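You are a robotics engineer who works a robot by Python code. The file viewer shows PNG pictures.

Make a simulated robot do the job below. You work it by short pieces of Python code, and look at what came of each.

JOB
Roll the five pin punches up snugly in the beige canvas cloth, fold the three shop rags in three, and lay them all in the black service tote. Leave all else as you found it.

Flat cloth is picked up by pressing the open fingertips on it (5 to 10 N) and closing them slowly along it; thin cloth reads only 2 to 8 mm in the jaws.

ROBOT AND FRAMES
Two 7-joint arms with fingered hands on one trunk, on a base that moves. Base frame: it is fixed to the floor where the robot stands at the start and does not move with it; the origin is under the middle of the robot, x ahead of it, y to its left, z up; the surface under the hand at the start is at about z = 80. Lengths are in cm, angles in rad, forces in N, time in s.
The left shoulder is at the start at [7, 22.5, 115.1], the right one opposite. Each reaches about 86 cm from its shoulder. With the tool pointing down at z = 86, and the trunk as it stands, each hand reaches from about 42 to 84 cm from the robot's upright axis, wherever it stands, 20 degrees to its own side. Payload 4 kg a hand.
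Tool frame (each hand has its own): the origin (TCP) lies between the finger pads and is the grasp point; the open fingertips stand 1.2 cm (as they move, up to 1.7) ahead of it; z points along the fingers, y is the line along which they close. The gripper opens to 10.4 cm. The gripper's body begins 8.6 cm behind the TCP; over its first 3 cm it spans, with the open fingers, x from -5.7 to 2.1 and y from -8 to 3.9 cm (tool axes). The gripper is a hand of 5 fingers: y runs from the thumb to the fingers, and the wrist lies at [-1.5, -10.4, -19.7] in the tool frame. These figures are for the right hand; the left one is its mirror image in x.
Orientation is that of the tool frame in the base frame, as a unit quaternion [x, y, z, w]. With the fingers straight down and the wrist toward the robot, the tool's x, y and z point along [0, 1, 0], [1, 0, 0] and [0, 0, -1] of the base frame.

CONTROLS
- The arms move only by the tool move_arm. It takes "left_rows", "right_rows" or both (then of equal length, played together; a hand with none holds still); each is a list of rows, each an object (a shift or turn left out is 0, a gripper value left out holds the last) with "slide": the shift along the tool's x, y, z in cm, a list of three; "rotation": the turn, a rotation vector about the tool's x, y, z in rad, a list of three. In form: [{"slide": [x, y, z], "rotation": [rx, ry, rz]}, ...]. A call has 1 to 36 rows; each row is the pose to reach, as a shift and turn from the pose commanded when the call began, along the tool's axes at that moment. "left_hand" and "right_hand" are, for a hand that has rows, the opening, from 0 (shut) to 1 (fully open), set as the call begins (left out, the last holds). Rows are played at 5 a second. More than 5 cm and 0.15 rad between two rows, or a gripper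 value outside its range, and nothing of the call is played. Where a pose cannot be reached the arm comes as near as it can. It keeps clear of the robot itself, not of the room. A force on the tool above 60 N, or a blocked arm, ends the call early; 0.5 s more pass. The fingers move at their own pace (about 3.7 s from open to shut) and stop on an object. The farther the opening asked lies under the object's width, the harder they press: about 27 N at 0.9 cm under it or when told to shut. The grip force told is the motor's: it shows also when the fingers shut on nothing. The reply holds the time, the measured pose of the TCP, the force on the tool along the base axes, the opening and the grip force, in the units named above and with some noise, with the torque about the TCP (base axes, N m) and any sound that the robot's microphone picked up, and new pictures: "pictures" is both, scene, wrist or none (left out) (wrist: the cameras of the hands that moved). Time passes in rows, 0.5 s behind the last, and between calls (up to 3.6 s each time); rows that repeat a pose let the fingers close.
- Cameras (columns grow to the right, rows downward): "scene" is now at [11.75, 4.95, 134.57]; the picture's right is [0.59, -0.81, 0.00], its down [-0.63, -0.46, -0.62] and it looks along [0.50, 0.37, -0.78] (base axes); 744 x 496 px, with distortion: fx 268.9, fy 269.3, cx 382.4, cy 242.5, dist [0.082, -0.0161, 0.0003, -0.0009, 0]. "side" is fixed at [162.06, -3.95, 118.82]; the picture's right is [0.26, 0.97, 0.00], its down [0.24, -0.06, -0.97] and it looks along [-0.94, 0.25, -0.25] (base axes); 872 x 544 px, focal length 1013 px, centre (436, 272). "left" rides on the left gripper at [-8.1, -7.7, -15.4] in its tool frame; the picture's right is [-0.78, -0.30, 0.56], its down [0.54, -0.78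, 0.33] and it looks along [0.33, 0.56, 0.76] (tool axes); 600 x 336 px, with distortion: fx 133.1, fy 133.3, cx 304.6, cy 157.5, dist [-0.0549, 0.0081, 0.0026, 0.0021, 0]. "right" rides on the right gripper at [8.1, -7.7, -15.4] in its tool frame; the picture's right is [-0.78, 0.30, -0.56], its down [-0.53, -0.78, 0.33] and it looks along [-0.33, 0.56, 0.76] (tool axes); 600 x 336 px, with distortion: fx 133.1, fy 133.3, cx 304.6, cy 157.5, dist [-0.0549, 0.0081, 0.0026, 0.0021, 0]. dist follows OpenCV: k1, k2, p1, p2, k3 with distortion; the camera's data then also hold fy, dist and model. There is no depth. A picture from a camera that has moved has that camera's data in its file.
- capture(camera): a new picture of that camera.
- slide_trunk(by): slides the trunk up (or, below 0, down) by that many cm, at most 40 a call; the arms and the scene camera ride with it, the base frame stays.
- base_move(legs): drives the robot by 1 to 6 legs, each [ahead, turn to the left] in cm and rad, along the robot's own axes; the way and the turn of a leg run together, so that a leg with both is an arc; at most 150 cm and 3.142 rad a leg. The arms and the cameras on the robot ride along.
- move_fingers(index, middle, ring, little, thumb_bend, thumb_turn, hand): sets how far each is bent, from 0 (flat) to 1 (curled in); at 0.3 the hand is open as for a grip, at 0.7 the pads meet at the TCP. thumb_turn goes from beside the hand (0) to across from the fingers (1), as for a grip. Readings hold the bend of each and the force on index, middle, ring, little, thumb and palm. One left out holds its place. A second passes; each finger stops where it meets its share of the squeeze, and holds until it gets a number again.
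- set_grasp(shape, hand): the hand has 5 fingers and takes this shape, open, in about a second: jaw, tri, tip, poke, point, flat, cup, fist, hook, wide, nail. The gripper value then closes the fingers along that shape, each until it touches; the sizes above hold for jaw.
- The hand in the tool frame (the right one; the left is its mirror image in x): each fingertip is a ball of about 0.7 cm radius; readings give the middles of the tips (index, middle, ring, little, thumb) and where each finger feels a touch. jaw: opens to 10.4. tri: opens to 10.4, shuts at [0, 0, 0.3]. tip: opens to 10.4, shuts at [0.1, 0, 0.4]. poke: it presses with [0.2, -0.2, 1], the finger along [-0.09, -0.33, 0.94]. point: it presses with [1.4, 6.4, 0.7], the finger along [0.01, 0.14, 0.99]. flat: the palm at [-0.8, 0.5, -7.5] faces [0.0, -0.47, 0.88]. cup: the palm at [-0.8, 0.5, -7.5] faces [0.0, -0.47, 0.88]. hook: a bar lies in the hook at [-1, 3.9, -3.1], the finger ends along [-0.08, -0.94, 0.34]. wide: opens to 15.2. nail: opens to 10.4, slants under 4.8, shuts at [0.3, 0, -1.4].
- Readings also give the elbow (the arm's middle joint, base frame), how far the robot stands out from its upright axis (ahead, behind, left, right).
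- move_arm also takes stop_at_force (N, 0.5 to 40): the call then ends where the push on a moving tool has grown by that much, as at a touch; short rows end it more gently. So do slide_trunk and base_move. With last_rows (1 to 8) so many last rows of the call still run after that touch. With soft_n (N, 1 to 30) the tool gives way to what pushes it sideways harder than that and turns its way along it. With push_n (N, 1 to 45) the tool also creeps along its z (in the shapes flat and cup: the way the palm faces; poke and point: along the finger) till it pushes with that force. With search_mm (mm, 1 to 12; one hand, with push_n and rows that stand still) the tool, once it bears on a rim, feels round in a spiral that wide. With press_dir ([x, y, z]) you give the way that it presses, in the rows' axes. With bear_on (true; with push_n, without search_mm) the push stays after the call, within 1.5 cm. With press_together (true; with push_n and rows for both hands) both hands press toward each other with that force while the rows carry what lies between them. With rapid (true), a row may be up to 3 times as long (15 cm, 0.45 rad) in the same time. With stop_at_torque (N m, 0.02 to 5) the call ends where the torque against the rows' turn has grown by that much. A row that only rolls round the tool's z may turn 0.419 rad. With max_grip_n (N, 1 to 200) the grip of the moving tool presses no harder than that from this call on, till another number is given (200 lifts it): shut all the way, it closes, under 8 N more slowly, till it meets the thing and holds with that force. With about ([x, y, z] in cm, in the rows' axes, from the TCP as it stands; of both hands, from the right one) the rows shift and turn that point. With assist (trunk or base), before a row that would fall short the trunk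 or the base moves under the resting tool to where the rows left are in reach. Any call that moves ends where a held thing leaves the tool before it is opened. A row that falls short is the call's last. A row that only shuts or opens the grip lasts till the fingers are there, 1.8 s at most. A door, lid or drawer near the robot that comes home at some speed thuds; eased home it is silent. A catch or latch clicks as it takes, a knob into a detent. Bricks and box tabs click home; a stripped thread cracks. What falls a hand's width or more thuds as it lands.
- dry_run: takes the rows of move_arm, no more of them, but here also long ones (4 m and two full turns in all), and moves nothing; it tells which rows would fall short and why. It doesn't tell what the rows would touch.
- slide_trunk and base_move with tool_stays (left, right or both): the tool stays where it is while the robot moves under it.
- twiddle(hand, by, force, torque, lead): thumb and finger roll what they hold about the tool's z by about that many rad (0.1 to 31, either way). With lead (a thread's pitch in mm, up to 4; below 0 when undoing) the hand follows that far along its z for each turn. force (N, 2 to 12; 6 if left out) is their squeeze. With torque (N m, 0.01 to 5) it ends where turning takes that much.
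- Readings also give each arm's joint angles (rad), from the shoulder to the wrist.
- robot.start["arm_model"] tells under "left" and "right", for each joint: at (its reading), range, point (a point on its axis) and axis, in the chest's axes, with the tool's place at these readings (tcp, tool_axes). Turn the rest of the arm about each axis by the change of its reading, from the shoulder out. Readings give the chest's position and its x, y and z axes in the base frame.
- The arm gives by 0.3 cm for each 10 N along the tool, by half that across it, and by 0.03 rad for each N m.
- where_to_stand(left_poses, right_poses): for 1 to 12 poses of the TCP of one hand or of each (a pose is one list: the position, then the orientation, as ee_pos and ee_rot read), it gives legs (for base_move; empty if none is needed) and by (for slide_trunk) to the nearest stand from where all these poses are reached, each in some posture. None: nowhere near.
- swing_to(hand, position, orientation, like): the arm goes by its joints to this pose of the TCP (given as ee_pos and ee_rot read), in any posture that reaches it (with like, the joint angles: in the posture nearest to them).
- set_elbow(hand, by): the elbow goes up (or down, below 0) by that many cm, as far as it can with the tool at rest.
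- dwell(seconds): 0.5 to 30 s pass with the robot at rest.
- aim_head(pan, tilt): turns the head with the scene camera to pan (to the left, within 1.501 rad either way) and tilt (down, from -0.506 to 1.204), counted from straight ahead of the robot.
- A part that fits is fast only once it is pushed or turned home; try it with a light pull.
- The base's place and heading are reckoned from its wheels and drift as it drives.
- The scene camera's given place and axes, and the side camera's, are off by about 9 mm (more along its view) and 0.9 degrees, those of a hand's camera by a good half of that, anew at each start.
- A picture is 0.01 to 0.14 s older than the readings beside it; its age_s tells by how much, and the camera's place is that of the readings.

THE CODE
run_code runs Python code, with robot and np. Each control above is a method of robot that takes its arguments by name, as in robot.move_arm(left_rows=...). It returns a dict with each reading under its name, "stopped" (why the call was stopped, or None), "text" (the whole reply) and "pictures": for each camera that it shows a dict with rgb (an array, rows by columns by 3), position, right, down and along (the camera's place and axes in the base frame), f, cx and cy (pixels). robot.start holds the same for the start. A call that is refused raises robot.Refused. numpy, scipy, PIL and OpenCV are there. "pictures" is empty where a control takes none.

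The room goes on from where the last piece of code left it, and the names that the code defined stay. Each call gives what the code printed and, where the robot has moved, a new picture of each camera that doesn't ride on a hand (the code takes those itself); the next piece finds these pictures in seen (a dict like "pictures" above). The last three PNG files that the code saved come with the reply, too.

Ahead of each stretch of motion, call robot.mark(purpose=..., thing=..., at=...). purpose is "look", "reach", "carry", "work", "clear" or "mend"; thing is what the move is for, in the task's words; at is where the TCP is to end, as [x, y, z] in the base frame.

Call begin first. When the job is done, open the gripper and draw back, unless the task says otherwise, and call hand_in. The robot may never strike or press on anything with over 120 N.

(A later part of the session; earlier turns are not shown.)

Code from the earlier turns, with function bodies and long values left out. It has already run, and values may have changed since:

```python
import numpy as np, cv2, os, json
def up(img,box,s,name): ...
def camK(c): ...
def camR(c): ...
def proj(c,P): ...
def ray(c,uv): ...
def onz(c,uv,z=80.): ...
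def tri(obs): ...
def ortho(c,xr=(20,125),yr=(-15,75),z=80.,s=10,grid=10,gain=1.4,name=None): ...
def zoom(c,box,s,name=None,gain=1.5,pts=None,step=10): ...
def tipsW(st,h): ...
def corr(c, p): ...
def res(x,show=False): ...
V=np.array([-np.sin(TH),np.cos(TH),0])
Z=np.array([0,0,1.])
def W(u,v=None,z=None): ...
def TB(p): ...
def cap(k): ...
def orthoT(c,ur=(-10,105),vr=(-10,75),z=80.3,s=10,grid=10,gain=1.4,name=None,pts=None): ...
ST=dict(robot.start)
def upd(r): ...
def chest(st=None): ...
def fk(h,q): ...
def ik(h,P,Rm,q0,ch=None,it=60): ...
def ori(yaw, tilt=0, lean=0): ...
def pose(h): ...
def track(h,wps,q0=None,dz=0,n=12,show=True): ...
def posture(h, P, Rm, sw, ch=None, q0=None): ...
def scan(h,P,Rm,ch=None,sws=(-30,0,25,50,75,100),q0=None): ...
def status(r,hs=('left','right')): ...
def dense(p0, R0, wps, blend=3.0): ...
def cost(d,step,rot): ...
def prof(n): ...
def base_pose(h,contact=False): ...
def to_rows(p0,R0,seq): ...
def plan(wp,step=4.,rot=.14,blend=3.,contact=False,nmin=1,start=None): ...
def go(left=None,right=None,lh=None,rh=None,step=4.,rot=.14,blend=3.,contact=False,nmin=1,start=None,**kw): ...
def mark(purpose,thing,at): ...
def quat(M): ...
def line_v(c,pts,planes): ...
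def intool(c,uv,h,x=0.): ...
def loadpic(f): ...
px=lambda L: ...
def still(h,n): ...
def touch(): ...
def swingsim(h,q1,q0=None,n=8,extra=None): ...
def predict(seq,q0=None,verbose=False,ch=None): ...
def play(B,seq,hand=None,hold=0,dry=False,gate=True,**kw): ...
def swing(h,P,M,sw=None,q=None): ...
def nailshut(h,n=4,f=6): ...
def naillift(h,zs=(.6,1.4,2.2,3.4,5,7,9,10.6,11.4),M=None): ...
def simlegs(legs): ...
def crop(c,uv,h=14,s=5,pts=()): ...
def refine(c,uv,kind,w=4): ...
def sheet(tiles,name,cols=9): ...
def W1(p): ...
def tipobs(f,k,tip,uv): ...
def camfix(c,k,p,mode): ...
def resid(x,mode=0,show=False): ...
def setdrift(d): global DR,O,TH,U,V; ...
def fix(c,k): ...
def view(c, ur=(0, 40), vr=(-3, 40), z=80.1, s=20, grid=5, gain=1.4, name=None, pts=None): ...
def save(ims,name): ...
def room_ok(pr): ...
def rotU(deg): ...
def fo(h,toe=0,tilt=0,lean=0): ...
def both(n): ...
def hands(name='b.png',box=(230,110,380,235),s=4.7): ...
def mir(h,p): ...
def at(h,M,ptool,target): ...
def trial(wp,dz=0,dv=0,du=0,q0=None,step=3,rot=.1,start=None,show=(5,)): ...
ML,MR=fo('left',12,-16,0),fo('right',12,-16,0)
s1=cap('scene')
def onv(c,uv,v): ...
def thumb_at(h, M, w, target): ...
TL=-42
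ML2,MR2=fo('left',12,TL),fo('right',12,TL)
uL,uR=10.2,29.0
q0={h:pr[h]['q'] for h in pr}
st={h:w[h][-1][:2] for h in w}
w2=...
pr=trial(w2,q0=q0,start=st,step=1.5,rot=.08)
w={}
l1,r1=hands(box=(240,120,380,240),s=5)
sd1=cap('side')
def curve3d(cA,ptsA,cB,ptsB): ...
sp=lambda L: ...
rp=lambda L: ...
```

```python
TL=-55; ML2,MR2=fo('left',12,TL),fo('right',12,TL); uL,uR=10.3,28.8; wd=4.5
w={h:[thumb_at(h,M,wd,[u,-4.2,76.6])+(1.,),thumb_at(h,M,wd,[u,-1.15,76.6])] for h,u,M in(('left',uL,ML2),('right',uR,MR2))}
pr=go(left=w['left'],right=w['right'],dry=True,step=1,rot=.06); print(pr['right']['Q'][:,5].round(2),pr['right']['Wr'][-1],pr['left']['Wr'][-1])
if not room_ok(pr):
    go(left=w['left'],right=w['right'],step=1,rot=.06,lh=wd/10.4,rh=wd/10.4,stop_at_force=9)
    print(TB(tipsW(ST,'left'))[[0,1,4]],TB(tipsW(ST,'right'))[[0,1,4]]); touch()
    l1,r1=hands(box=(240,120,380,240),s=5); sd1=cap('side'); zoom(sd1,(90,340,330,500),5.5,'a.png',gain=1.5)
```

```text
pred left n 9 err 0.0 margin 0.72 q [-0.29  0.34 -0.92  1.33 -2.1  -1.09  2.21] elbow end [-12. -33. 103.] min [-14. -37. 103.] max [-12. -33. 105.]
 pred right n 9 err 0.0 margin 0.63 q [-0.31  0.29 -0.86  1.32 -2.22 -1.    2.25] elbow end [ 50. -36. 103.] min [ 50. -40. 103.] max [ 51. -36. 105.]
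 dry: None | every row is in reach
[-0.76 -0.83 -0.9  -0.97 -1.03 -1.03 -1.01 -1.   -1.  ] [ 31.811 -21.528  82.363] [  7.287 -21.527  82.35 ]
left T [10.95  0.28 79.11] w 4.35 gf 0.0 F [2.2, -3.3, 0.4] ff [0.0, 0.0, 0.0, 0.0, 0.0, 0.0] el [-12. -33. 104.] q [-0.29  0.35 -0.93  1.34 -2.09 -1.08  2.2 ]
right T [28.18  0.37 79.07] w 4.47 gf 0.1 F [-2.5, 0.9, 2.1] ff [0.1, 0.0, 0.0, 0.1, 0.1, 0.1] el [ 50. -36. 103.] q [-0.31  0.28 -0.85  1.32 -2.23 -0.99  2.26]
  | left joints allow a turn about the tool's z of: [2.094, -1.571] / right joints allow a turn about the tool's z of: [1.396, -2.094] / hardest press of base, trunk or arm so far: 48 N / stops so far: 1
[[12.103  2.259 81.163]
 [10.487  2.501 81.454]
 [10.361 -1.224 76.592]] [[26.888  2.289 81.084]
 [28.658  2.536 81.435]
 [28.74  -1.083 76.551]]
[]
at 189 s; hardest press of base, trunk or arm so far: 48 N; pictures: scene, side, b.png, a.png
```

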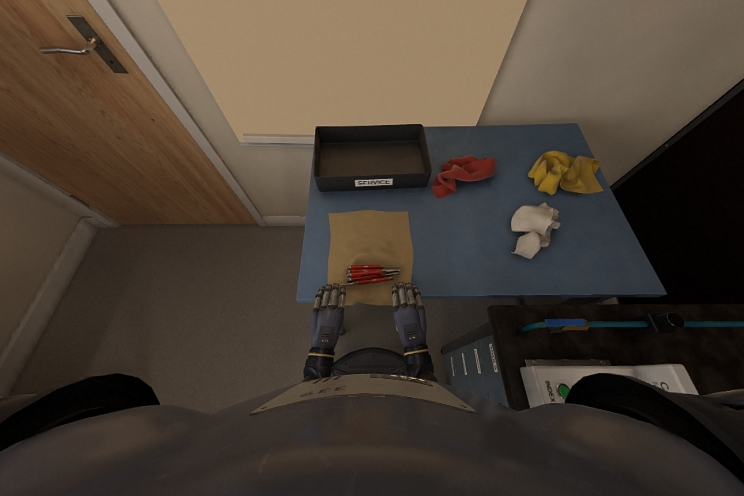

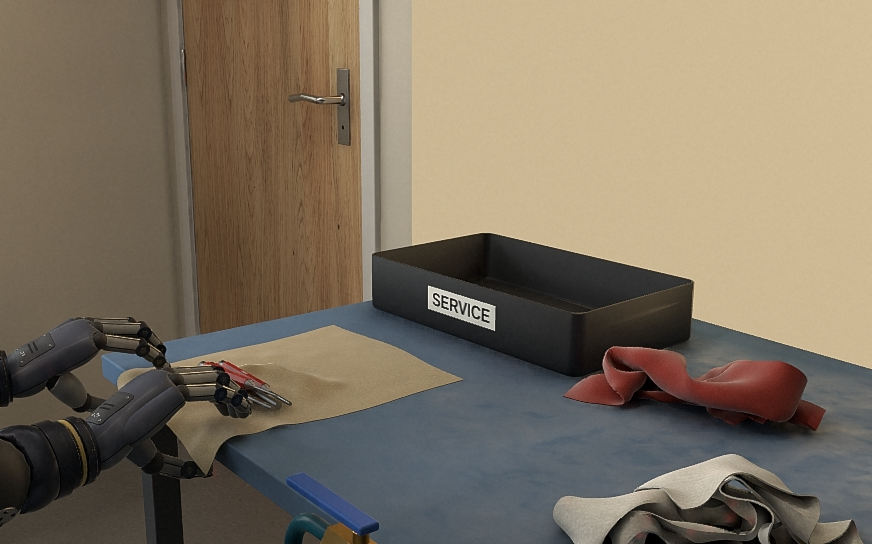

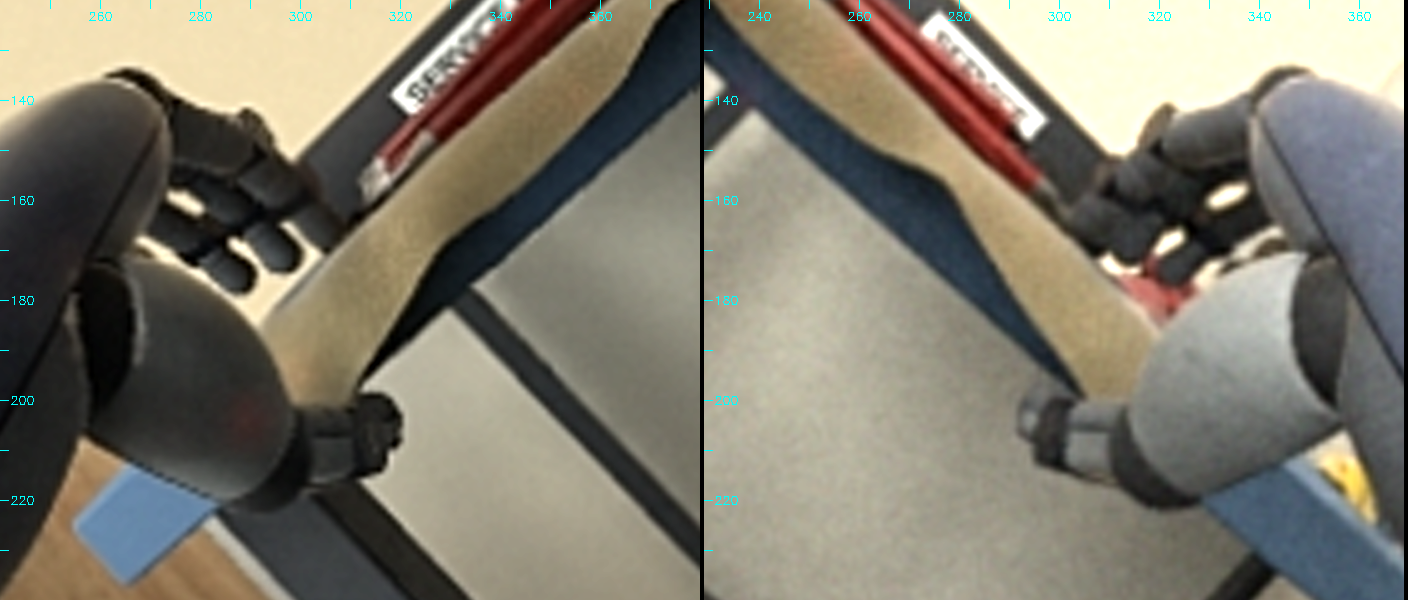

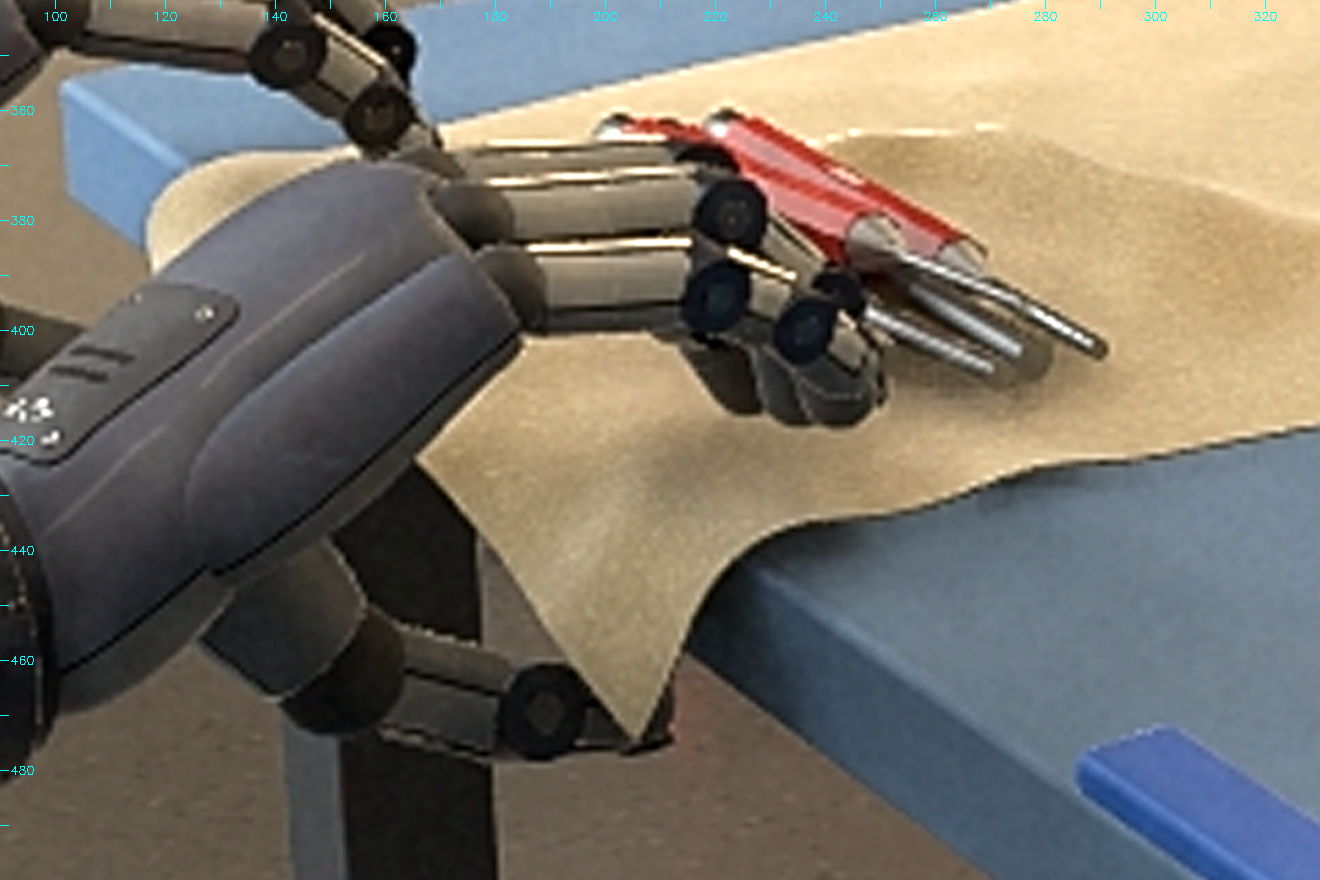

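```python
mark('work','beige canvas cloth, grip the edge',W(10.6,-.8,81.2))
go(left=[thumb_at('left',ML2,wd,[uL,-1.35,79.6])],right=[thumb_at('right',MR2,wd,[uR,-1.3,79.6])],step=1)
sd1=cap('side'); a=zoom(sd1,(110,350,290,490),3.9,gain=1.5)
go(left=[thumb_at('left',ML2,0,[uL+.3,-1.25,80.5])],right=[thumb_at('right',MR2,0,[uR-.3,-1.2,80.5])],nmin=8,hold=3,lh=0,rh=0,max_grip_n=20)
print(ST['left_fingertips'],ST['right_fingertips']); touch()
l1,r1=hands(box=(240,120,380,240),s=5); sd1=cap('side'); save([a,zoom(sd1,(110,350,290,490),3.9,gain=1.5)],'a.png')
```

```text
left T [10.87  0.12 82.17] w 4.35 gf 0.1 F [1.3, -1.6, 1.1] ff [0.1, 0.1, 0.0, 0.0, 0.0, 0.0] el [-14. -35. 104.] q [-0.35  0.38 -0.89  1.48 -2.08 -1.04  2.13]
right T [28.21  0.13 82.15] w 4.47 gf 0.0 F [-1.4, 0.1, -0.3] ff [0.0, 0.0, 0.0, 0.0, 0.0, 0.1] el [ 51. -37. 104.] q [-0.37  0.32 -0.83  1.48 -2.19 -0.93  2.16]
  | left joints allow a turn about the tool's z of: [2.094, -1.745] / right joints allow a turn about the tool's z of: [1.396, -2.094] / hardest press of base, trunk or arm so far: 48 N / stops so far: 1
left T [10.83 -1.02 81.29] w 0.0 gf 19.8 F [2.9, -1.8, 0.6] ff [0.1, 0.1, 0.0, 0.1, 0.0, 0.1] el [-13. -35. 104.] q [-0.35  0.38 -0.91  1.44 -2.1  -1.08  2.16]
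right T [28.32 -1.   81.32] w 0.0 gf 19.8 F [-1.5, 0.6, 0.6] ff [0.0, 0.0, 0.0, 0.0, 0.0, 0.0] el [ 51. -37. 104.] q [-0.37  0.32 -0.85  1.43 -2.21 -0.98  2.21]
  | left joints allow a turn about the tool's z of: [2.094, -1.571] / right joints allow a turn about the tool's z of: [1.571, -2.094] / hardest press of base, trunk or arm so far: 48 N / stops so far: 1
[[-0.71, 0.54, 0.51], [0.97, 0.31, 0.39], [2.69, -0.03, 0.08], [4.31, 0.15, -1.15], [-0.03, -0.83, 0.38]] [[0.61, 0.1, 0.37], [-1.08, 0.13, 0.53], [-2.76, 0.03, -0.03], [-4.3, 0.25, -1.24], [-0.16, -0.8, 0.27]]
[]
at 193 s; hardest press of base, trunk or arm so far: 48 N; pictures: scene, side, b.png, a.png
```

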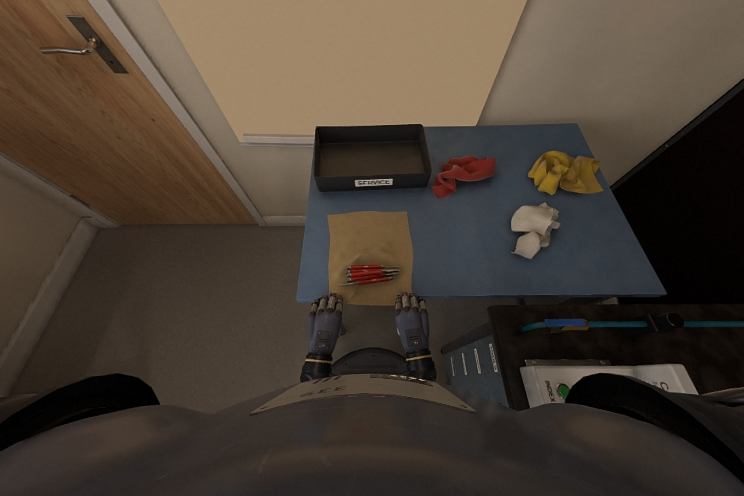

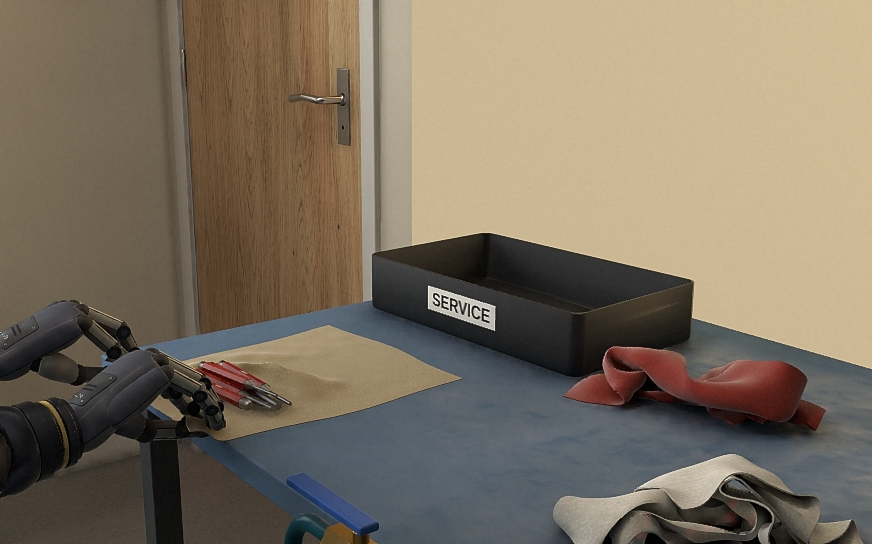

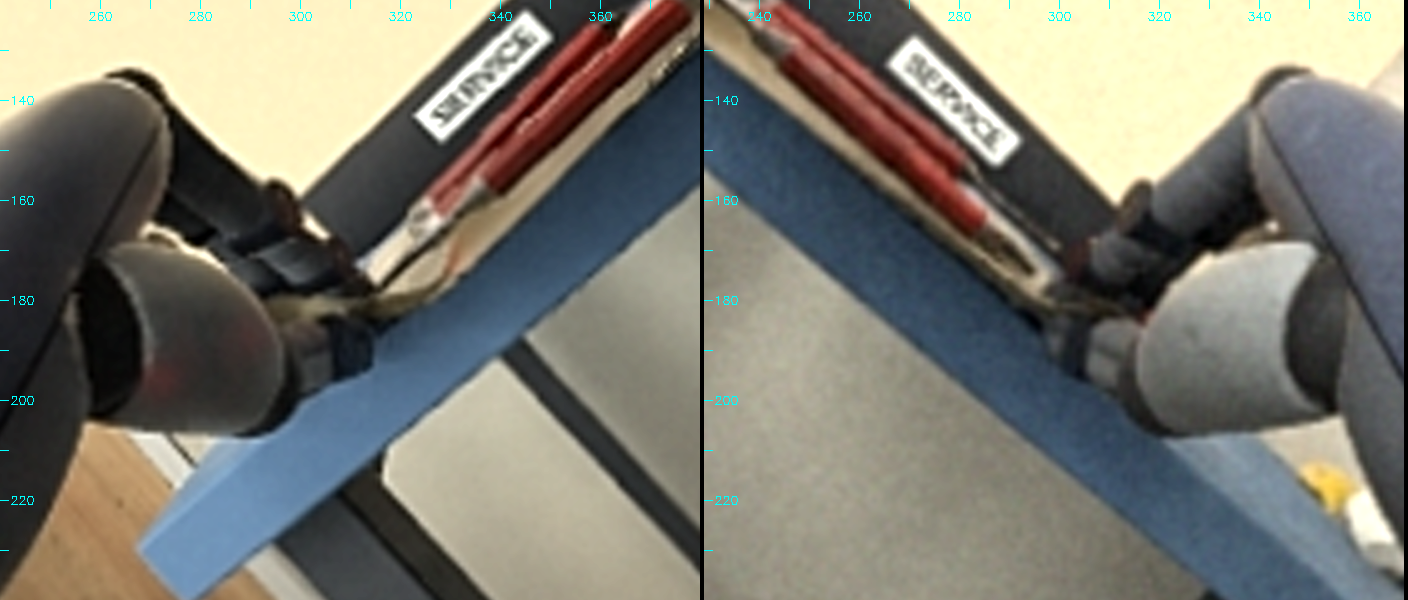

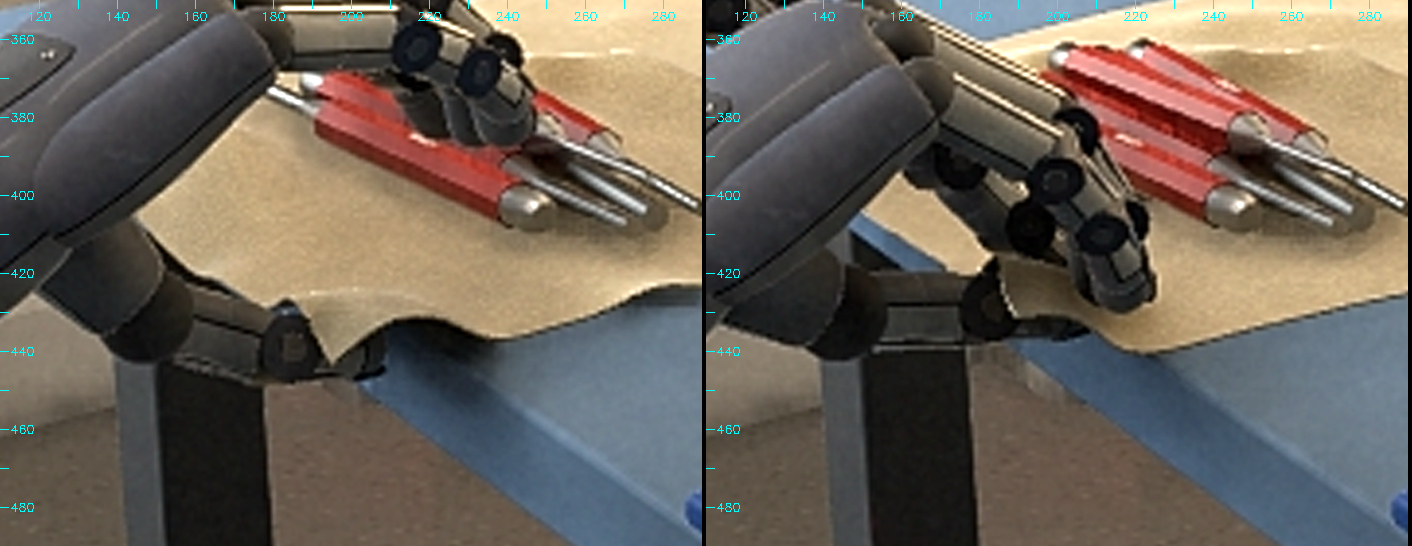

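```python
uL,uR=10.8,28.3
def fold2(path,toe=12,**kw):
    return go(left=[(W(uL,v,z),fo('left',toe,t)) for v,z,t in path],right=[(W(uR,v,z),fo('right',toe,t)) for v,z,t in path],**kw)
mark('work','beige canvas cloth, flap over the punches',W(10.8,13,82.5))
fold2([(-.3,83.2,-48),(1.5,85.3,-35),(4.3,86.3,-18)],step=1.2,rot=.1,blend=1.5); touch()
print(ST['left_fingertips'],ST['right_fingertips'])
def look(name='a.png',box=(130,290,400,470),s=5,wb=(210,80,420,260),ws=3.4):
    global l1,r1,sd1,s1
    l1,r1=hands(box=wb,s=ws); sd1=cap('side'); s1=cap('scene'); zoom(sd1,box,s,name,gain=1.4)
look()
```

```text
left T [10.84  4.25 86.22] w 0.0 gf 20.0 F [2.1, -1.8, 1.0] ff [0.0, 0.1, 0.0, 0.0, 0.1, 0.0] el [-15. -33. 104.] q [-0.31  0.41 -0.68  2.06 -0.6  -0.86  0.84]
right T [28.24  4.35 86.27] w 0.0 gf 20.3 F [-2.0, -0.7, 0.5] ff [0.1, 0.0, 0.0, 0.0, 0.1, 0.0] el [ 51. -35. 103.] q [-0.32  0.31 -0.64  2.03 -0.55 -0.8   0.67]
  | left joints allow a turn about the tool's z of: [5.236, -0.873] / right joints allow a turn about the tool's z of: [0.524, -5.236] / hardest press of base, trunk or arm so far: 48 N / stops so far: 1
[]
[[-0.71, 0.54, 0.51], [1.06, 0.42, 0.41], [2.69, -0.03, 0.08], [4.31, 0.15, -1.15], [0.13, -0.5, 0.31]] [[0.59, 0.17, 0.4], [-1.23, 0.22, 0.51], [-2.76, 0.03, -0.03], [-4.3, 0.25, -1.24], [-0.14, -0.53, 0.29]]
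at 195 s; hardest press of base, trunk or arm so far: 48 N; pictures: scene, side, b.png, a.png
```

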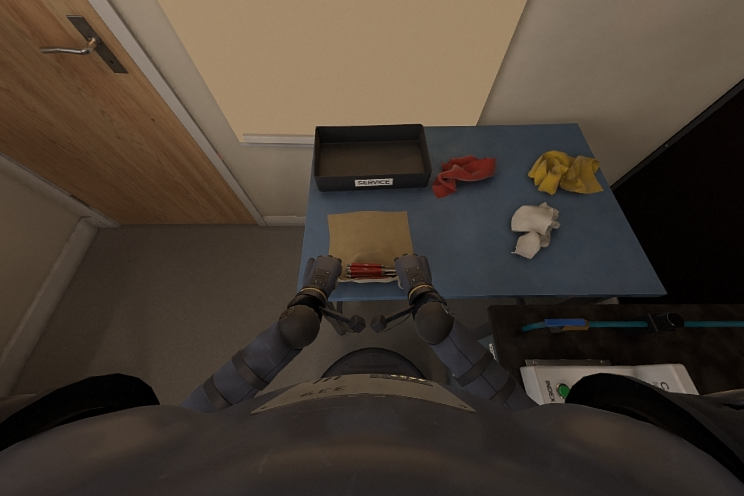

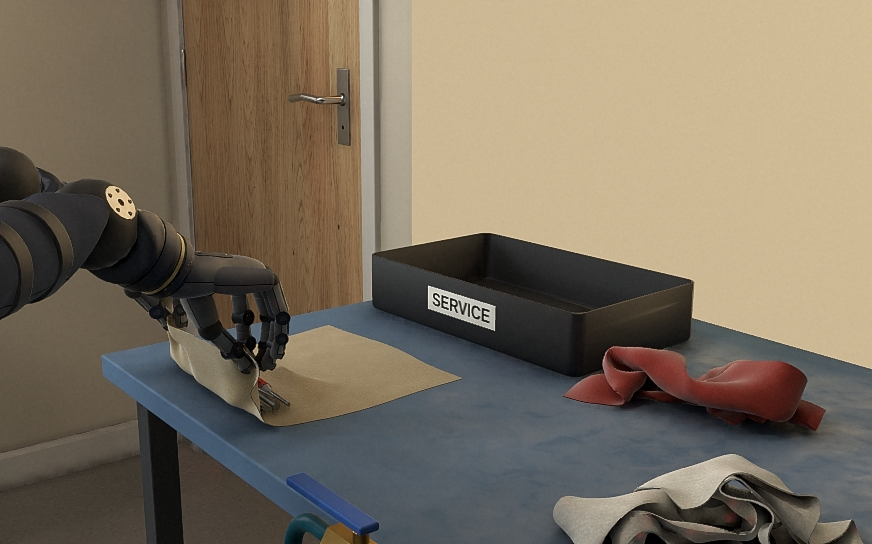

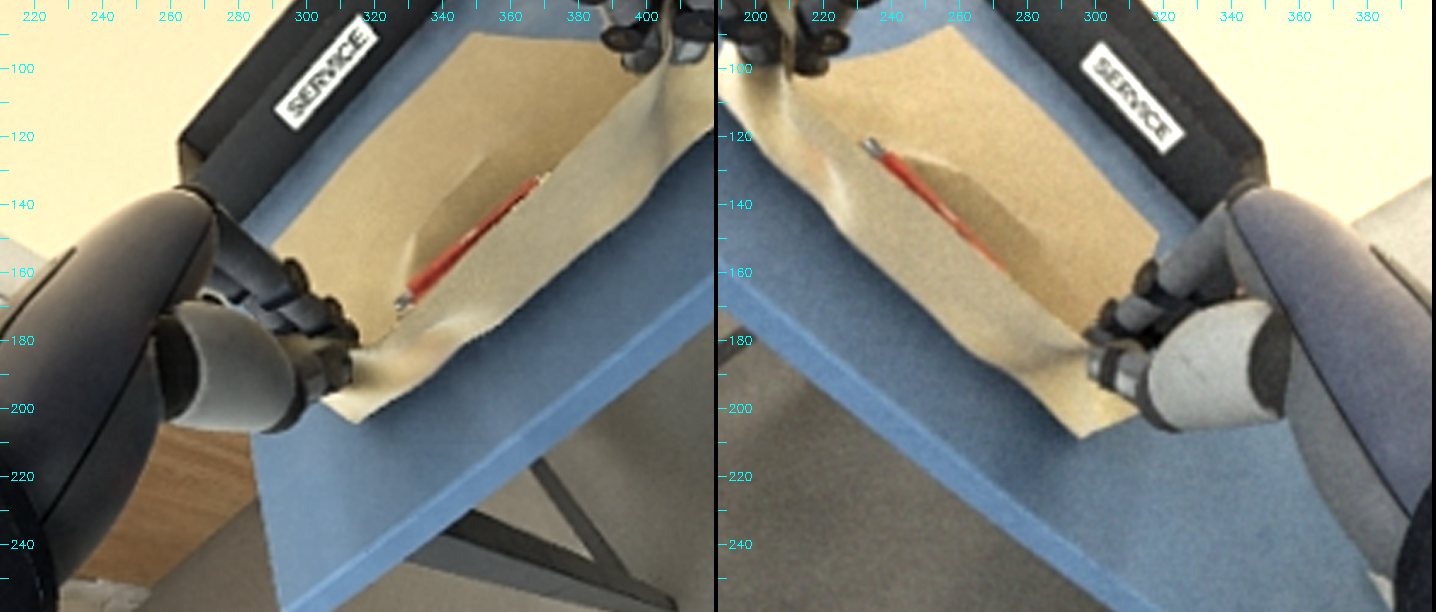

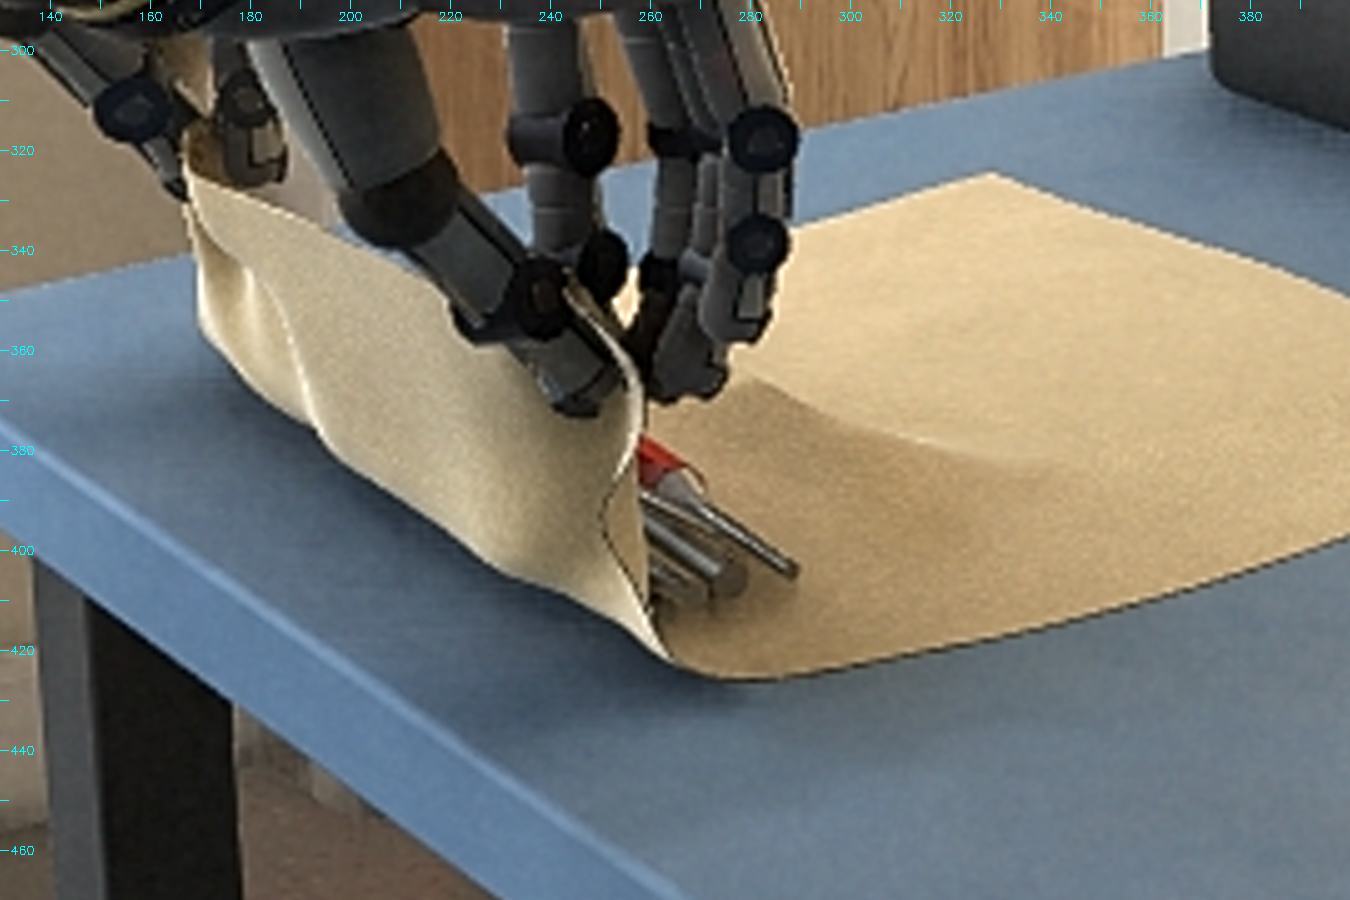

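```python
fold2([(7.5,86.9,2),(10.5,86.0,22)],step=1.2,rot=.1,blend=1.5); touch()
print(ST['left_fingertips'],ST['right_fingertips'])
look(box=(170,290,440,470))
```

```text
left T [10.8  10.5  86.07] w 0.0 gf 20.6 F [-1.0, -1.0, -0.2] ff [0.1, 0.0, 0.0, 0.0, 0.1, 0.1] el [-11. -16. 104.] q [ 0.24  0.3  -0.58  1.75  0.34 -1.5   0.47]
right T [28.31 10.44 85.91] w 0.0 gf 19.9 F [0.2, -3.2, 0.6] ff [0.0, 0.0, 0.0, 0.0, 0.0, 0.0] el [ 49. -17. 103.] q [ 0.26  0.22 -0.6   1.7   0.3  -1.51  0.42]
  | left joints allow a turn about the tool's z of: [2.618, -1.222] / right joints allow a turn about the tool's z of: [1.047, -2.269] / hardest press of base, trunk or arm so far: 48 N / stops so far: 1
[]
[[-0.78, 0.47, 0.49], [1.06, 0.42, 0.41], [2.69, -0.03, 0.08], [4.31, 0.15, -1.15], [0.07, -0.51, 0.39]] [[0.59, 0.17, 0.4], [-1.23, 0.22, 0.51], [-2.76, 0.03, -0.03], [-4.3, 0.25, -1.24], [-0.09, -0.61, 0.21]]
at 198 s; hardest press of base, trunk or arm so far: 48 N; pictures: scene, side, b.png, a.png
```

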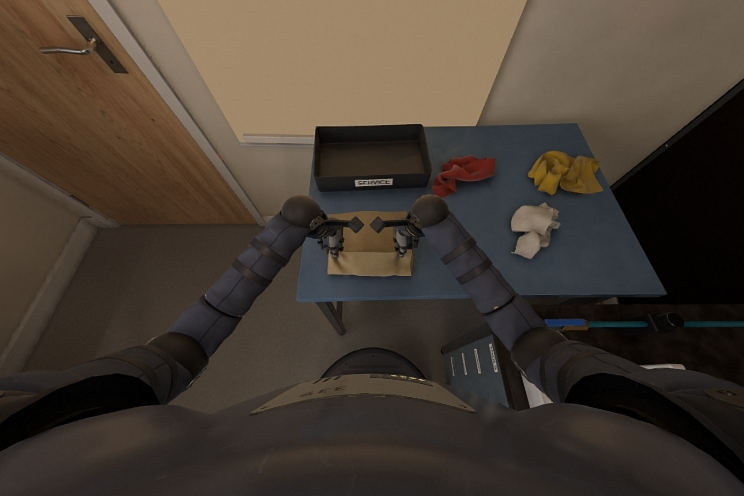

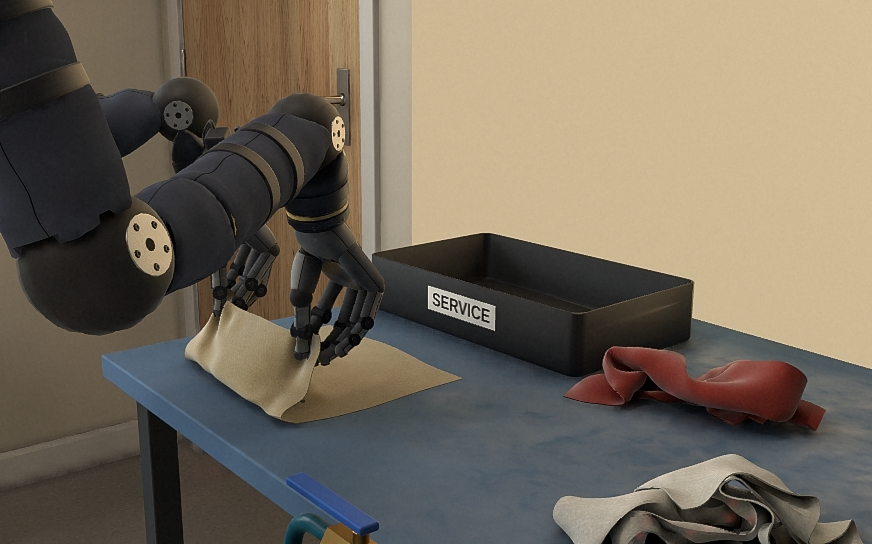

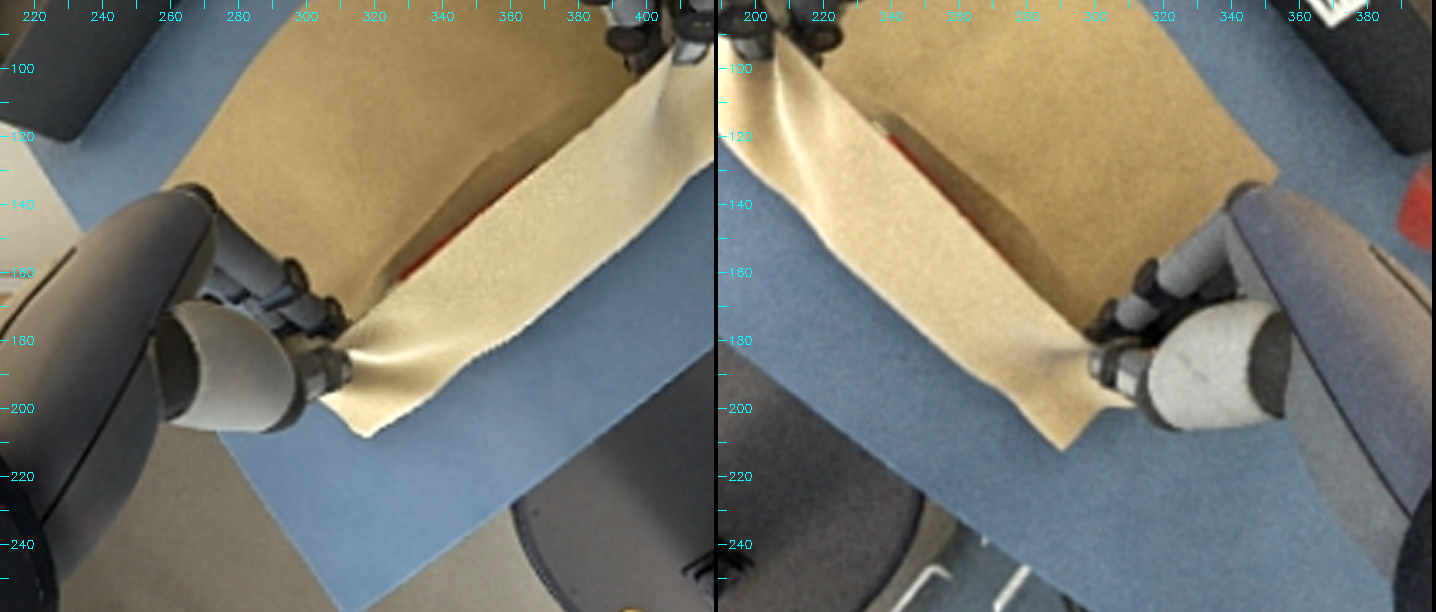

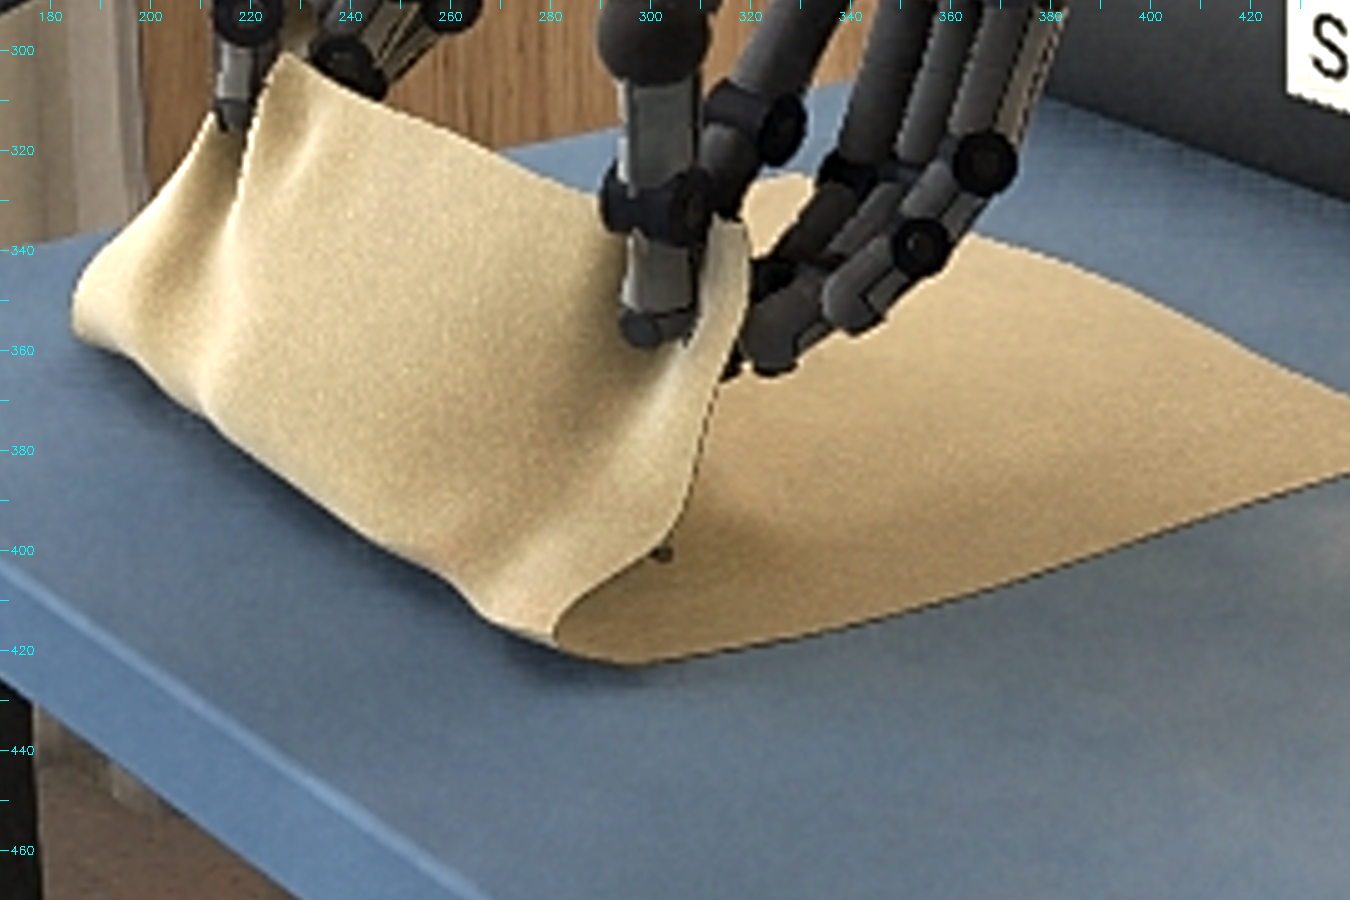

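```python
save([view(l1,ur=(4,36),vr=(0,32),z=81,s=21,grid=2),view(r1,ur=(4,36),vr=(0,32),z=81,s=21,grid=2)],'a.png')
print(TB(l1['position']))
print('pin',TB(onz(sd1,[(303,400.6)],80.8)),'fold',TB(onz(sd1,[(281,417),(233,388),(211,372),(186,356)],80.6)))
```

```text
[ 16.953   8.258 104.22 ]
pin [[28.415 10.026 80.8  ]] fold [[30.376  6.376 80.6  ]
 [20.443  6.342 80.6  ]
 [14.579  6.707 80.6  ]
 [ 7.963  6.835 80.6  ]]
at 198 s; hardest press of base, trunk or arm so far: 48 N; pictures: a.png
```

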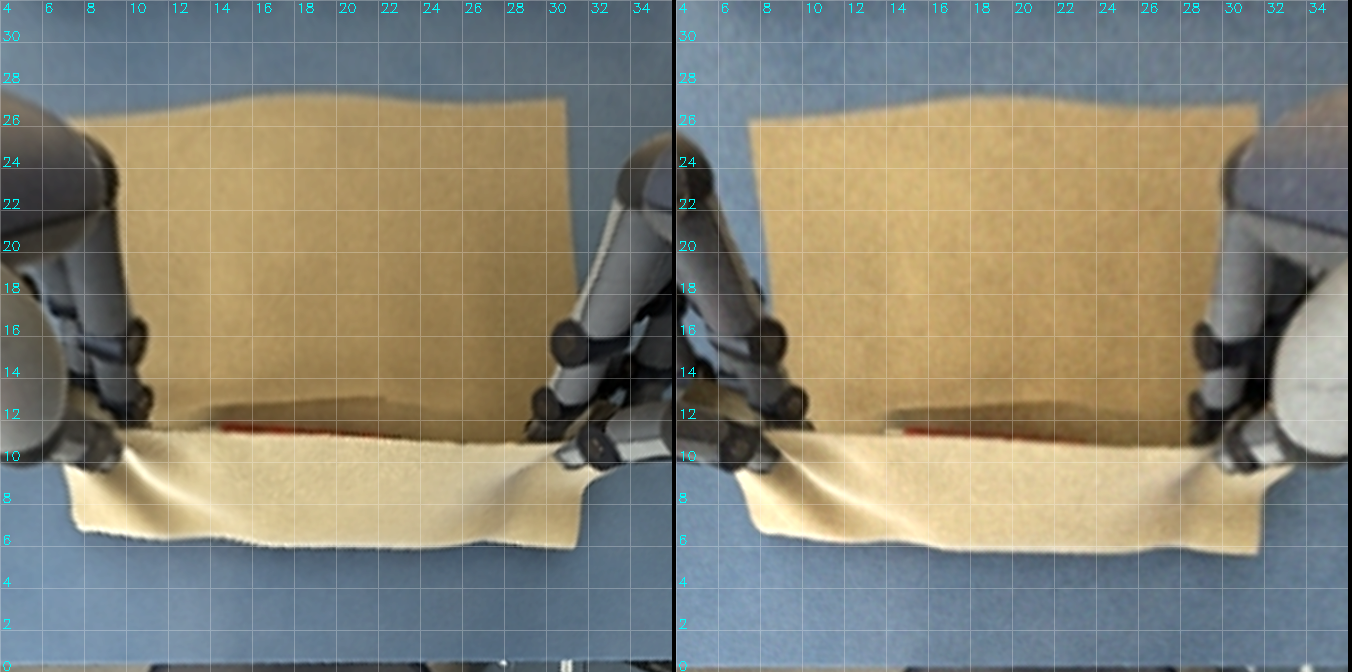

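```python
fold2([(13,84.6,35),(14.3,82.2,44)],step=1.1,rot=.1,blend=1.2); touch()
sd1=cap('side'); a=zoom(sd1,(190,310,400,450),3.4,gain=1.4)
mark('clear','beige canvas cloth',W(10.8,17.5,86))
status(robot.move_arm(**both(2),left_hand=.1,right_hand=.1))
fold2([(16.8,83.4,44),(17.8,86.5,30)],step=1.2,rot=.1,blend=1)
look(box=(190,310,400,450),s=3.4); save([a,zoom(sd1,(190,310,400,450),3.4,gain=1.4)],'a.png')
save([view(l1,ur=(4,36),vr=(0,32),z=81,s=21,grid=2),view(r1,ur=(4,36),vr=(0,32),z=81,s=21,grid=2)],'b.png')
```

```text
left T [10.8  14.28 82.2 ] w 0.0 gf 19.9 F [-1.5, -1.2, -1.0] ff [0.0, 0.0, 0.0, 0.1, 0.0, 0.0] el [ -7.  -7. 107.] q [ 0.55  0.18 -0.62  1.12  0.61 -1.56  0.32]
right T [28.29 14.35 82.25] w 0.0 gf 20.2 F [0.8, -3.8, 2.9] ff [0.0, 0.0, 0.0, 0.0, 0.0, 0.0] el [ 45.  -7. 108.] q [ 0.61  0.1  -0.68  1.02  0.61 -1.54  0.3 ]
  | left joints allow a turn about the tool's z of: [1.047, -1.222] / right joints allow a turn about the tool's z of: [1.222, -0.873] / hardest press of base, trunk or arm so far: 48 N / stops so far: 1
[]
left T [10.74 14.27 82.27] w 1.16 gf 0.1 F [-1.1, -0.9, 1.7] ff [0.0, 0.1, 0.0, 0.0, 0.0, 0.0] el [ -7.  -7. 107.] q [ 0.55  0.18 -0.62  1.12  0.61 -1.56  0.32]
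right T [28.28 14.36 82.33] w 1.16 gf 0.1 F [-0.1, -3.4, 3.8] ff [0.0, 0.0, 0.0, 0.1, 0.1, 0.0] el [ 45.  -7. 108.] q [ 0.61  0.1  -0.68  1.03  0.61 -1.54  0.31]
  | left joints allow a turn about the tool's z of: [1.047, -1.222] / right joints allow a turn about the tool's z of: [1.222, -0.873] / hardest press of base, trunk or arm so far: 48 N / stops so far: 1
left T [10.85 17.85 86.42] w 1.13 gf 0.0 F [-2.4, -1.0, -1.1] ff [0.1, 0.1, 0.0, 0.0, 0.0, 0.1] el [ -8.  -8. 107.] q [ 0.53  0.23 -0.62  1.35  0.52 -1.52  0.38]
right T [28.3  17.81 86.44] w 1.1 gf 0.2 F [1.5, -3.0, 2.2] ff [0.0, 0.1, 0.0, 0.0, 0.0, 0.0] el [ 47.  -8. 108.] q [ 0.58  0.17 -0.68  1.28  0.52 -1.5   0.38]
  | left joints allow a turn about the tool's z of: [1.396, -1.571] / right joints allow a turn about the tool's z of: [1.396, -1.222] / hardest press of base, trunk or arm so far: 48 N / stops so far: 1
at 204 s; hardest press of base, trunk or arm so far: 48 N; pictures: scene, side, a.png, b.png
```

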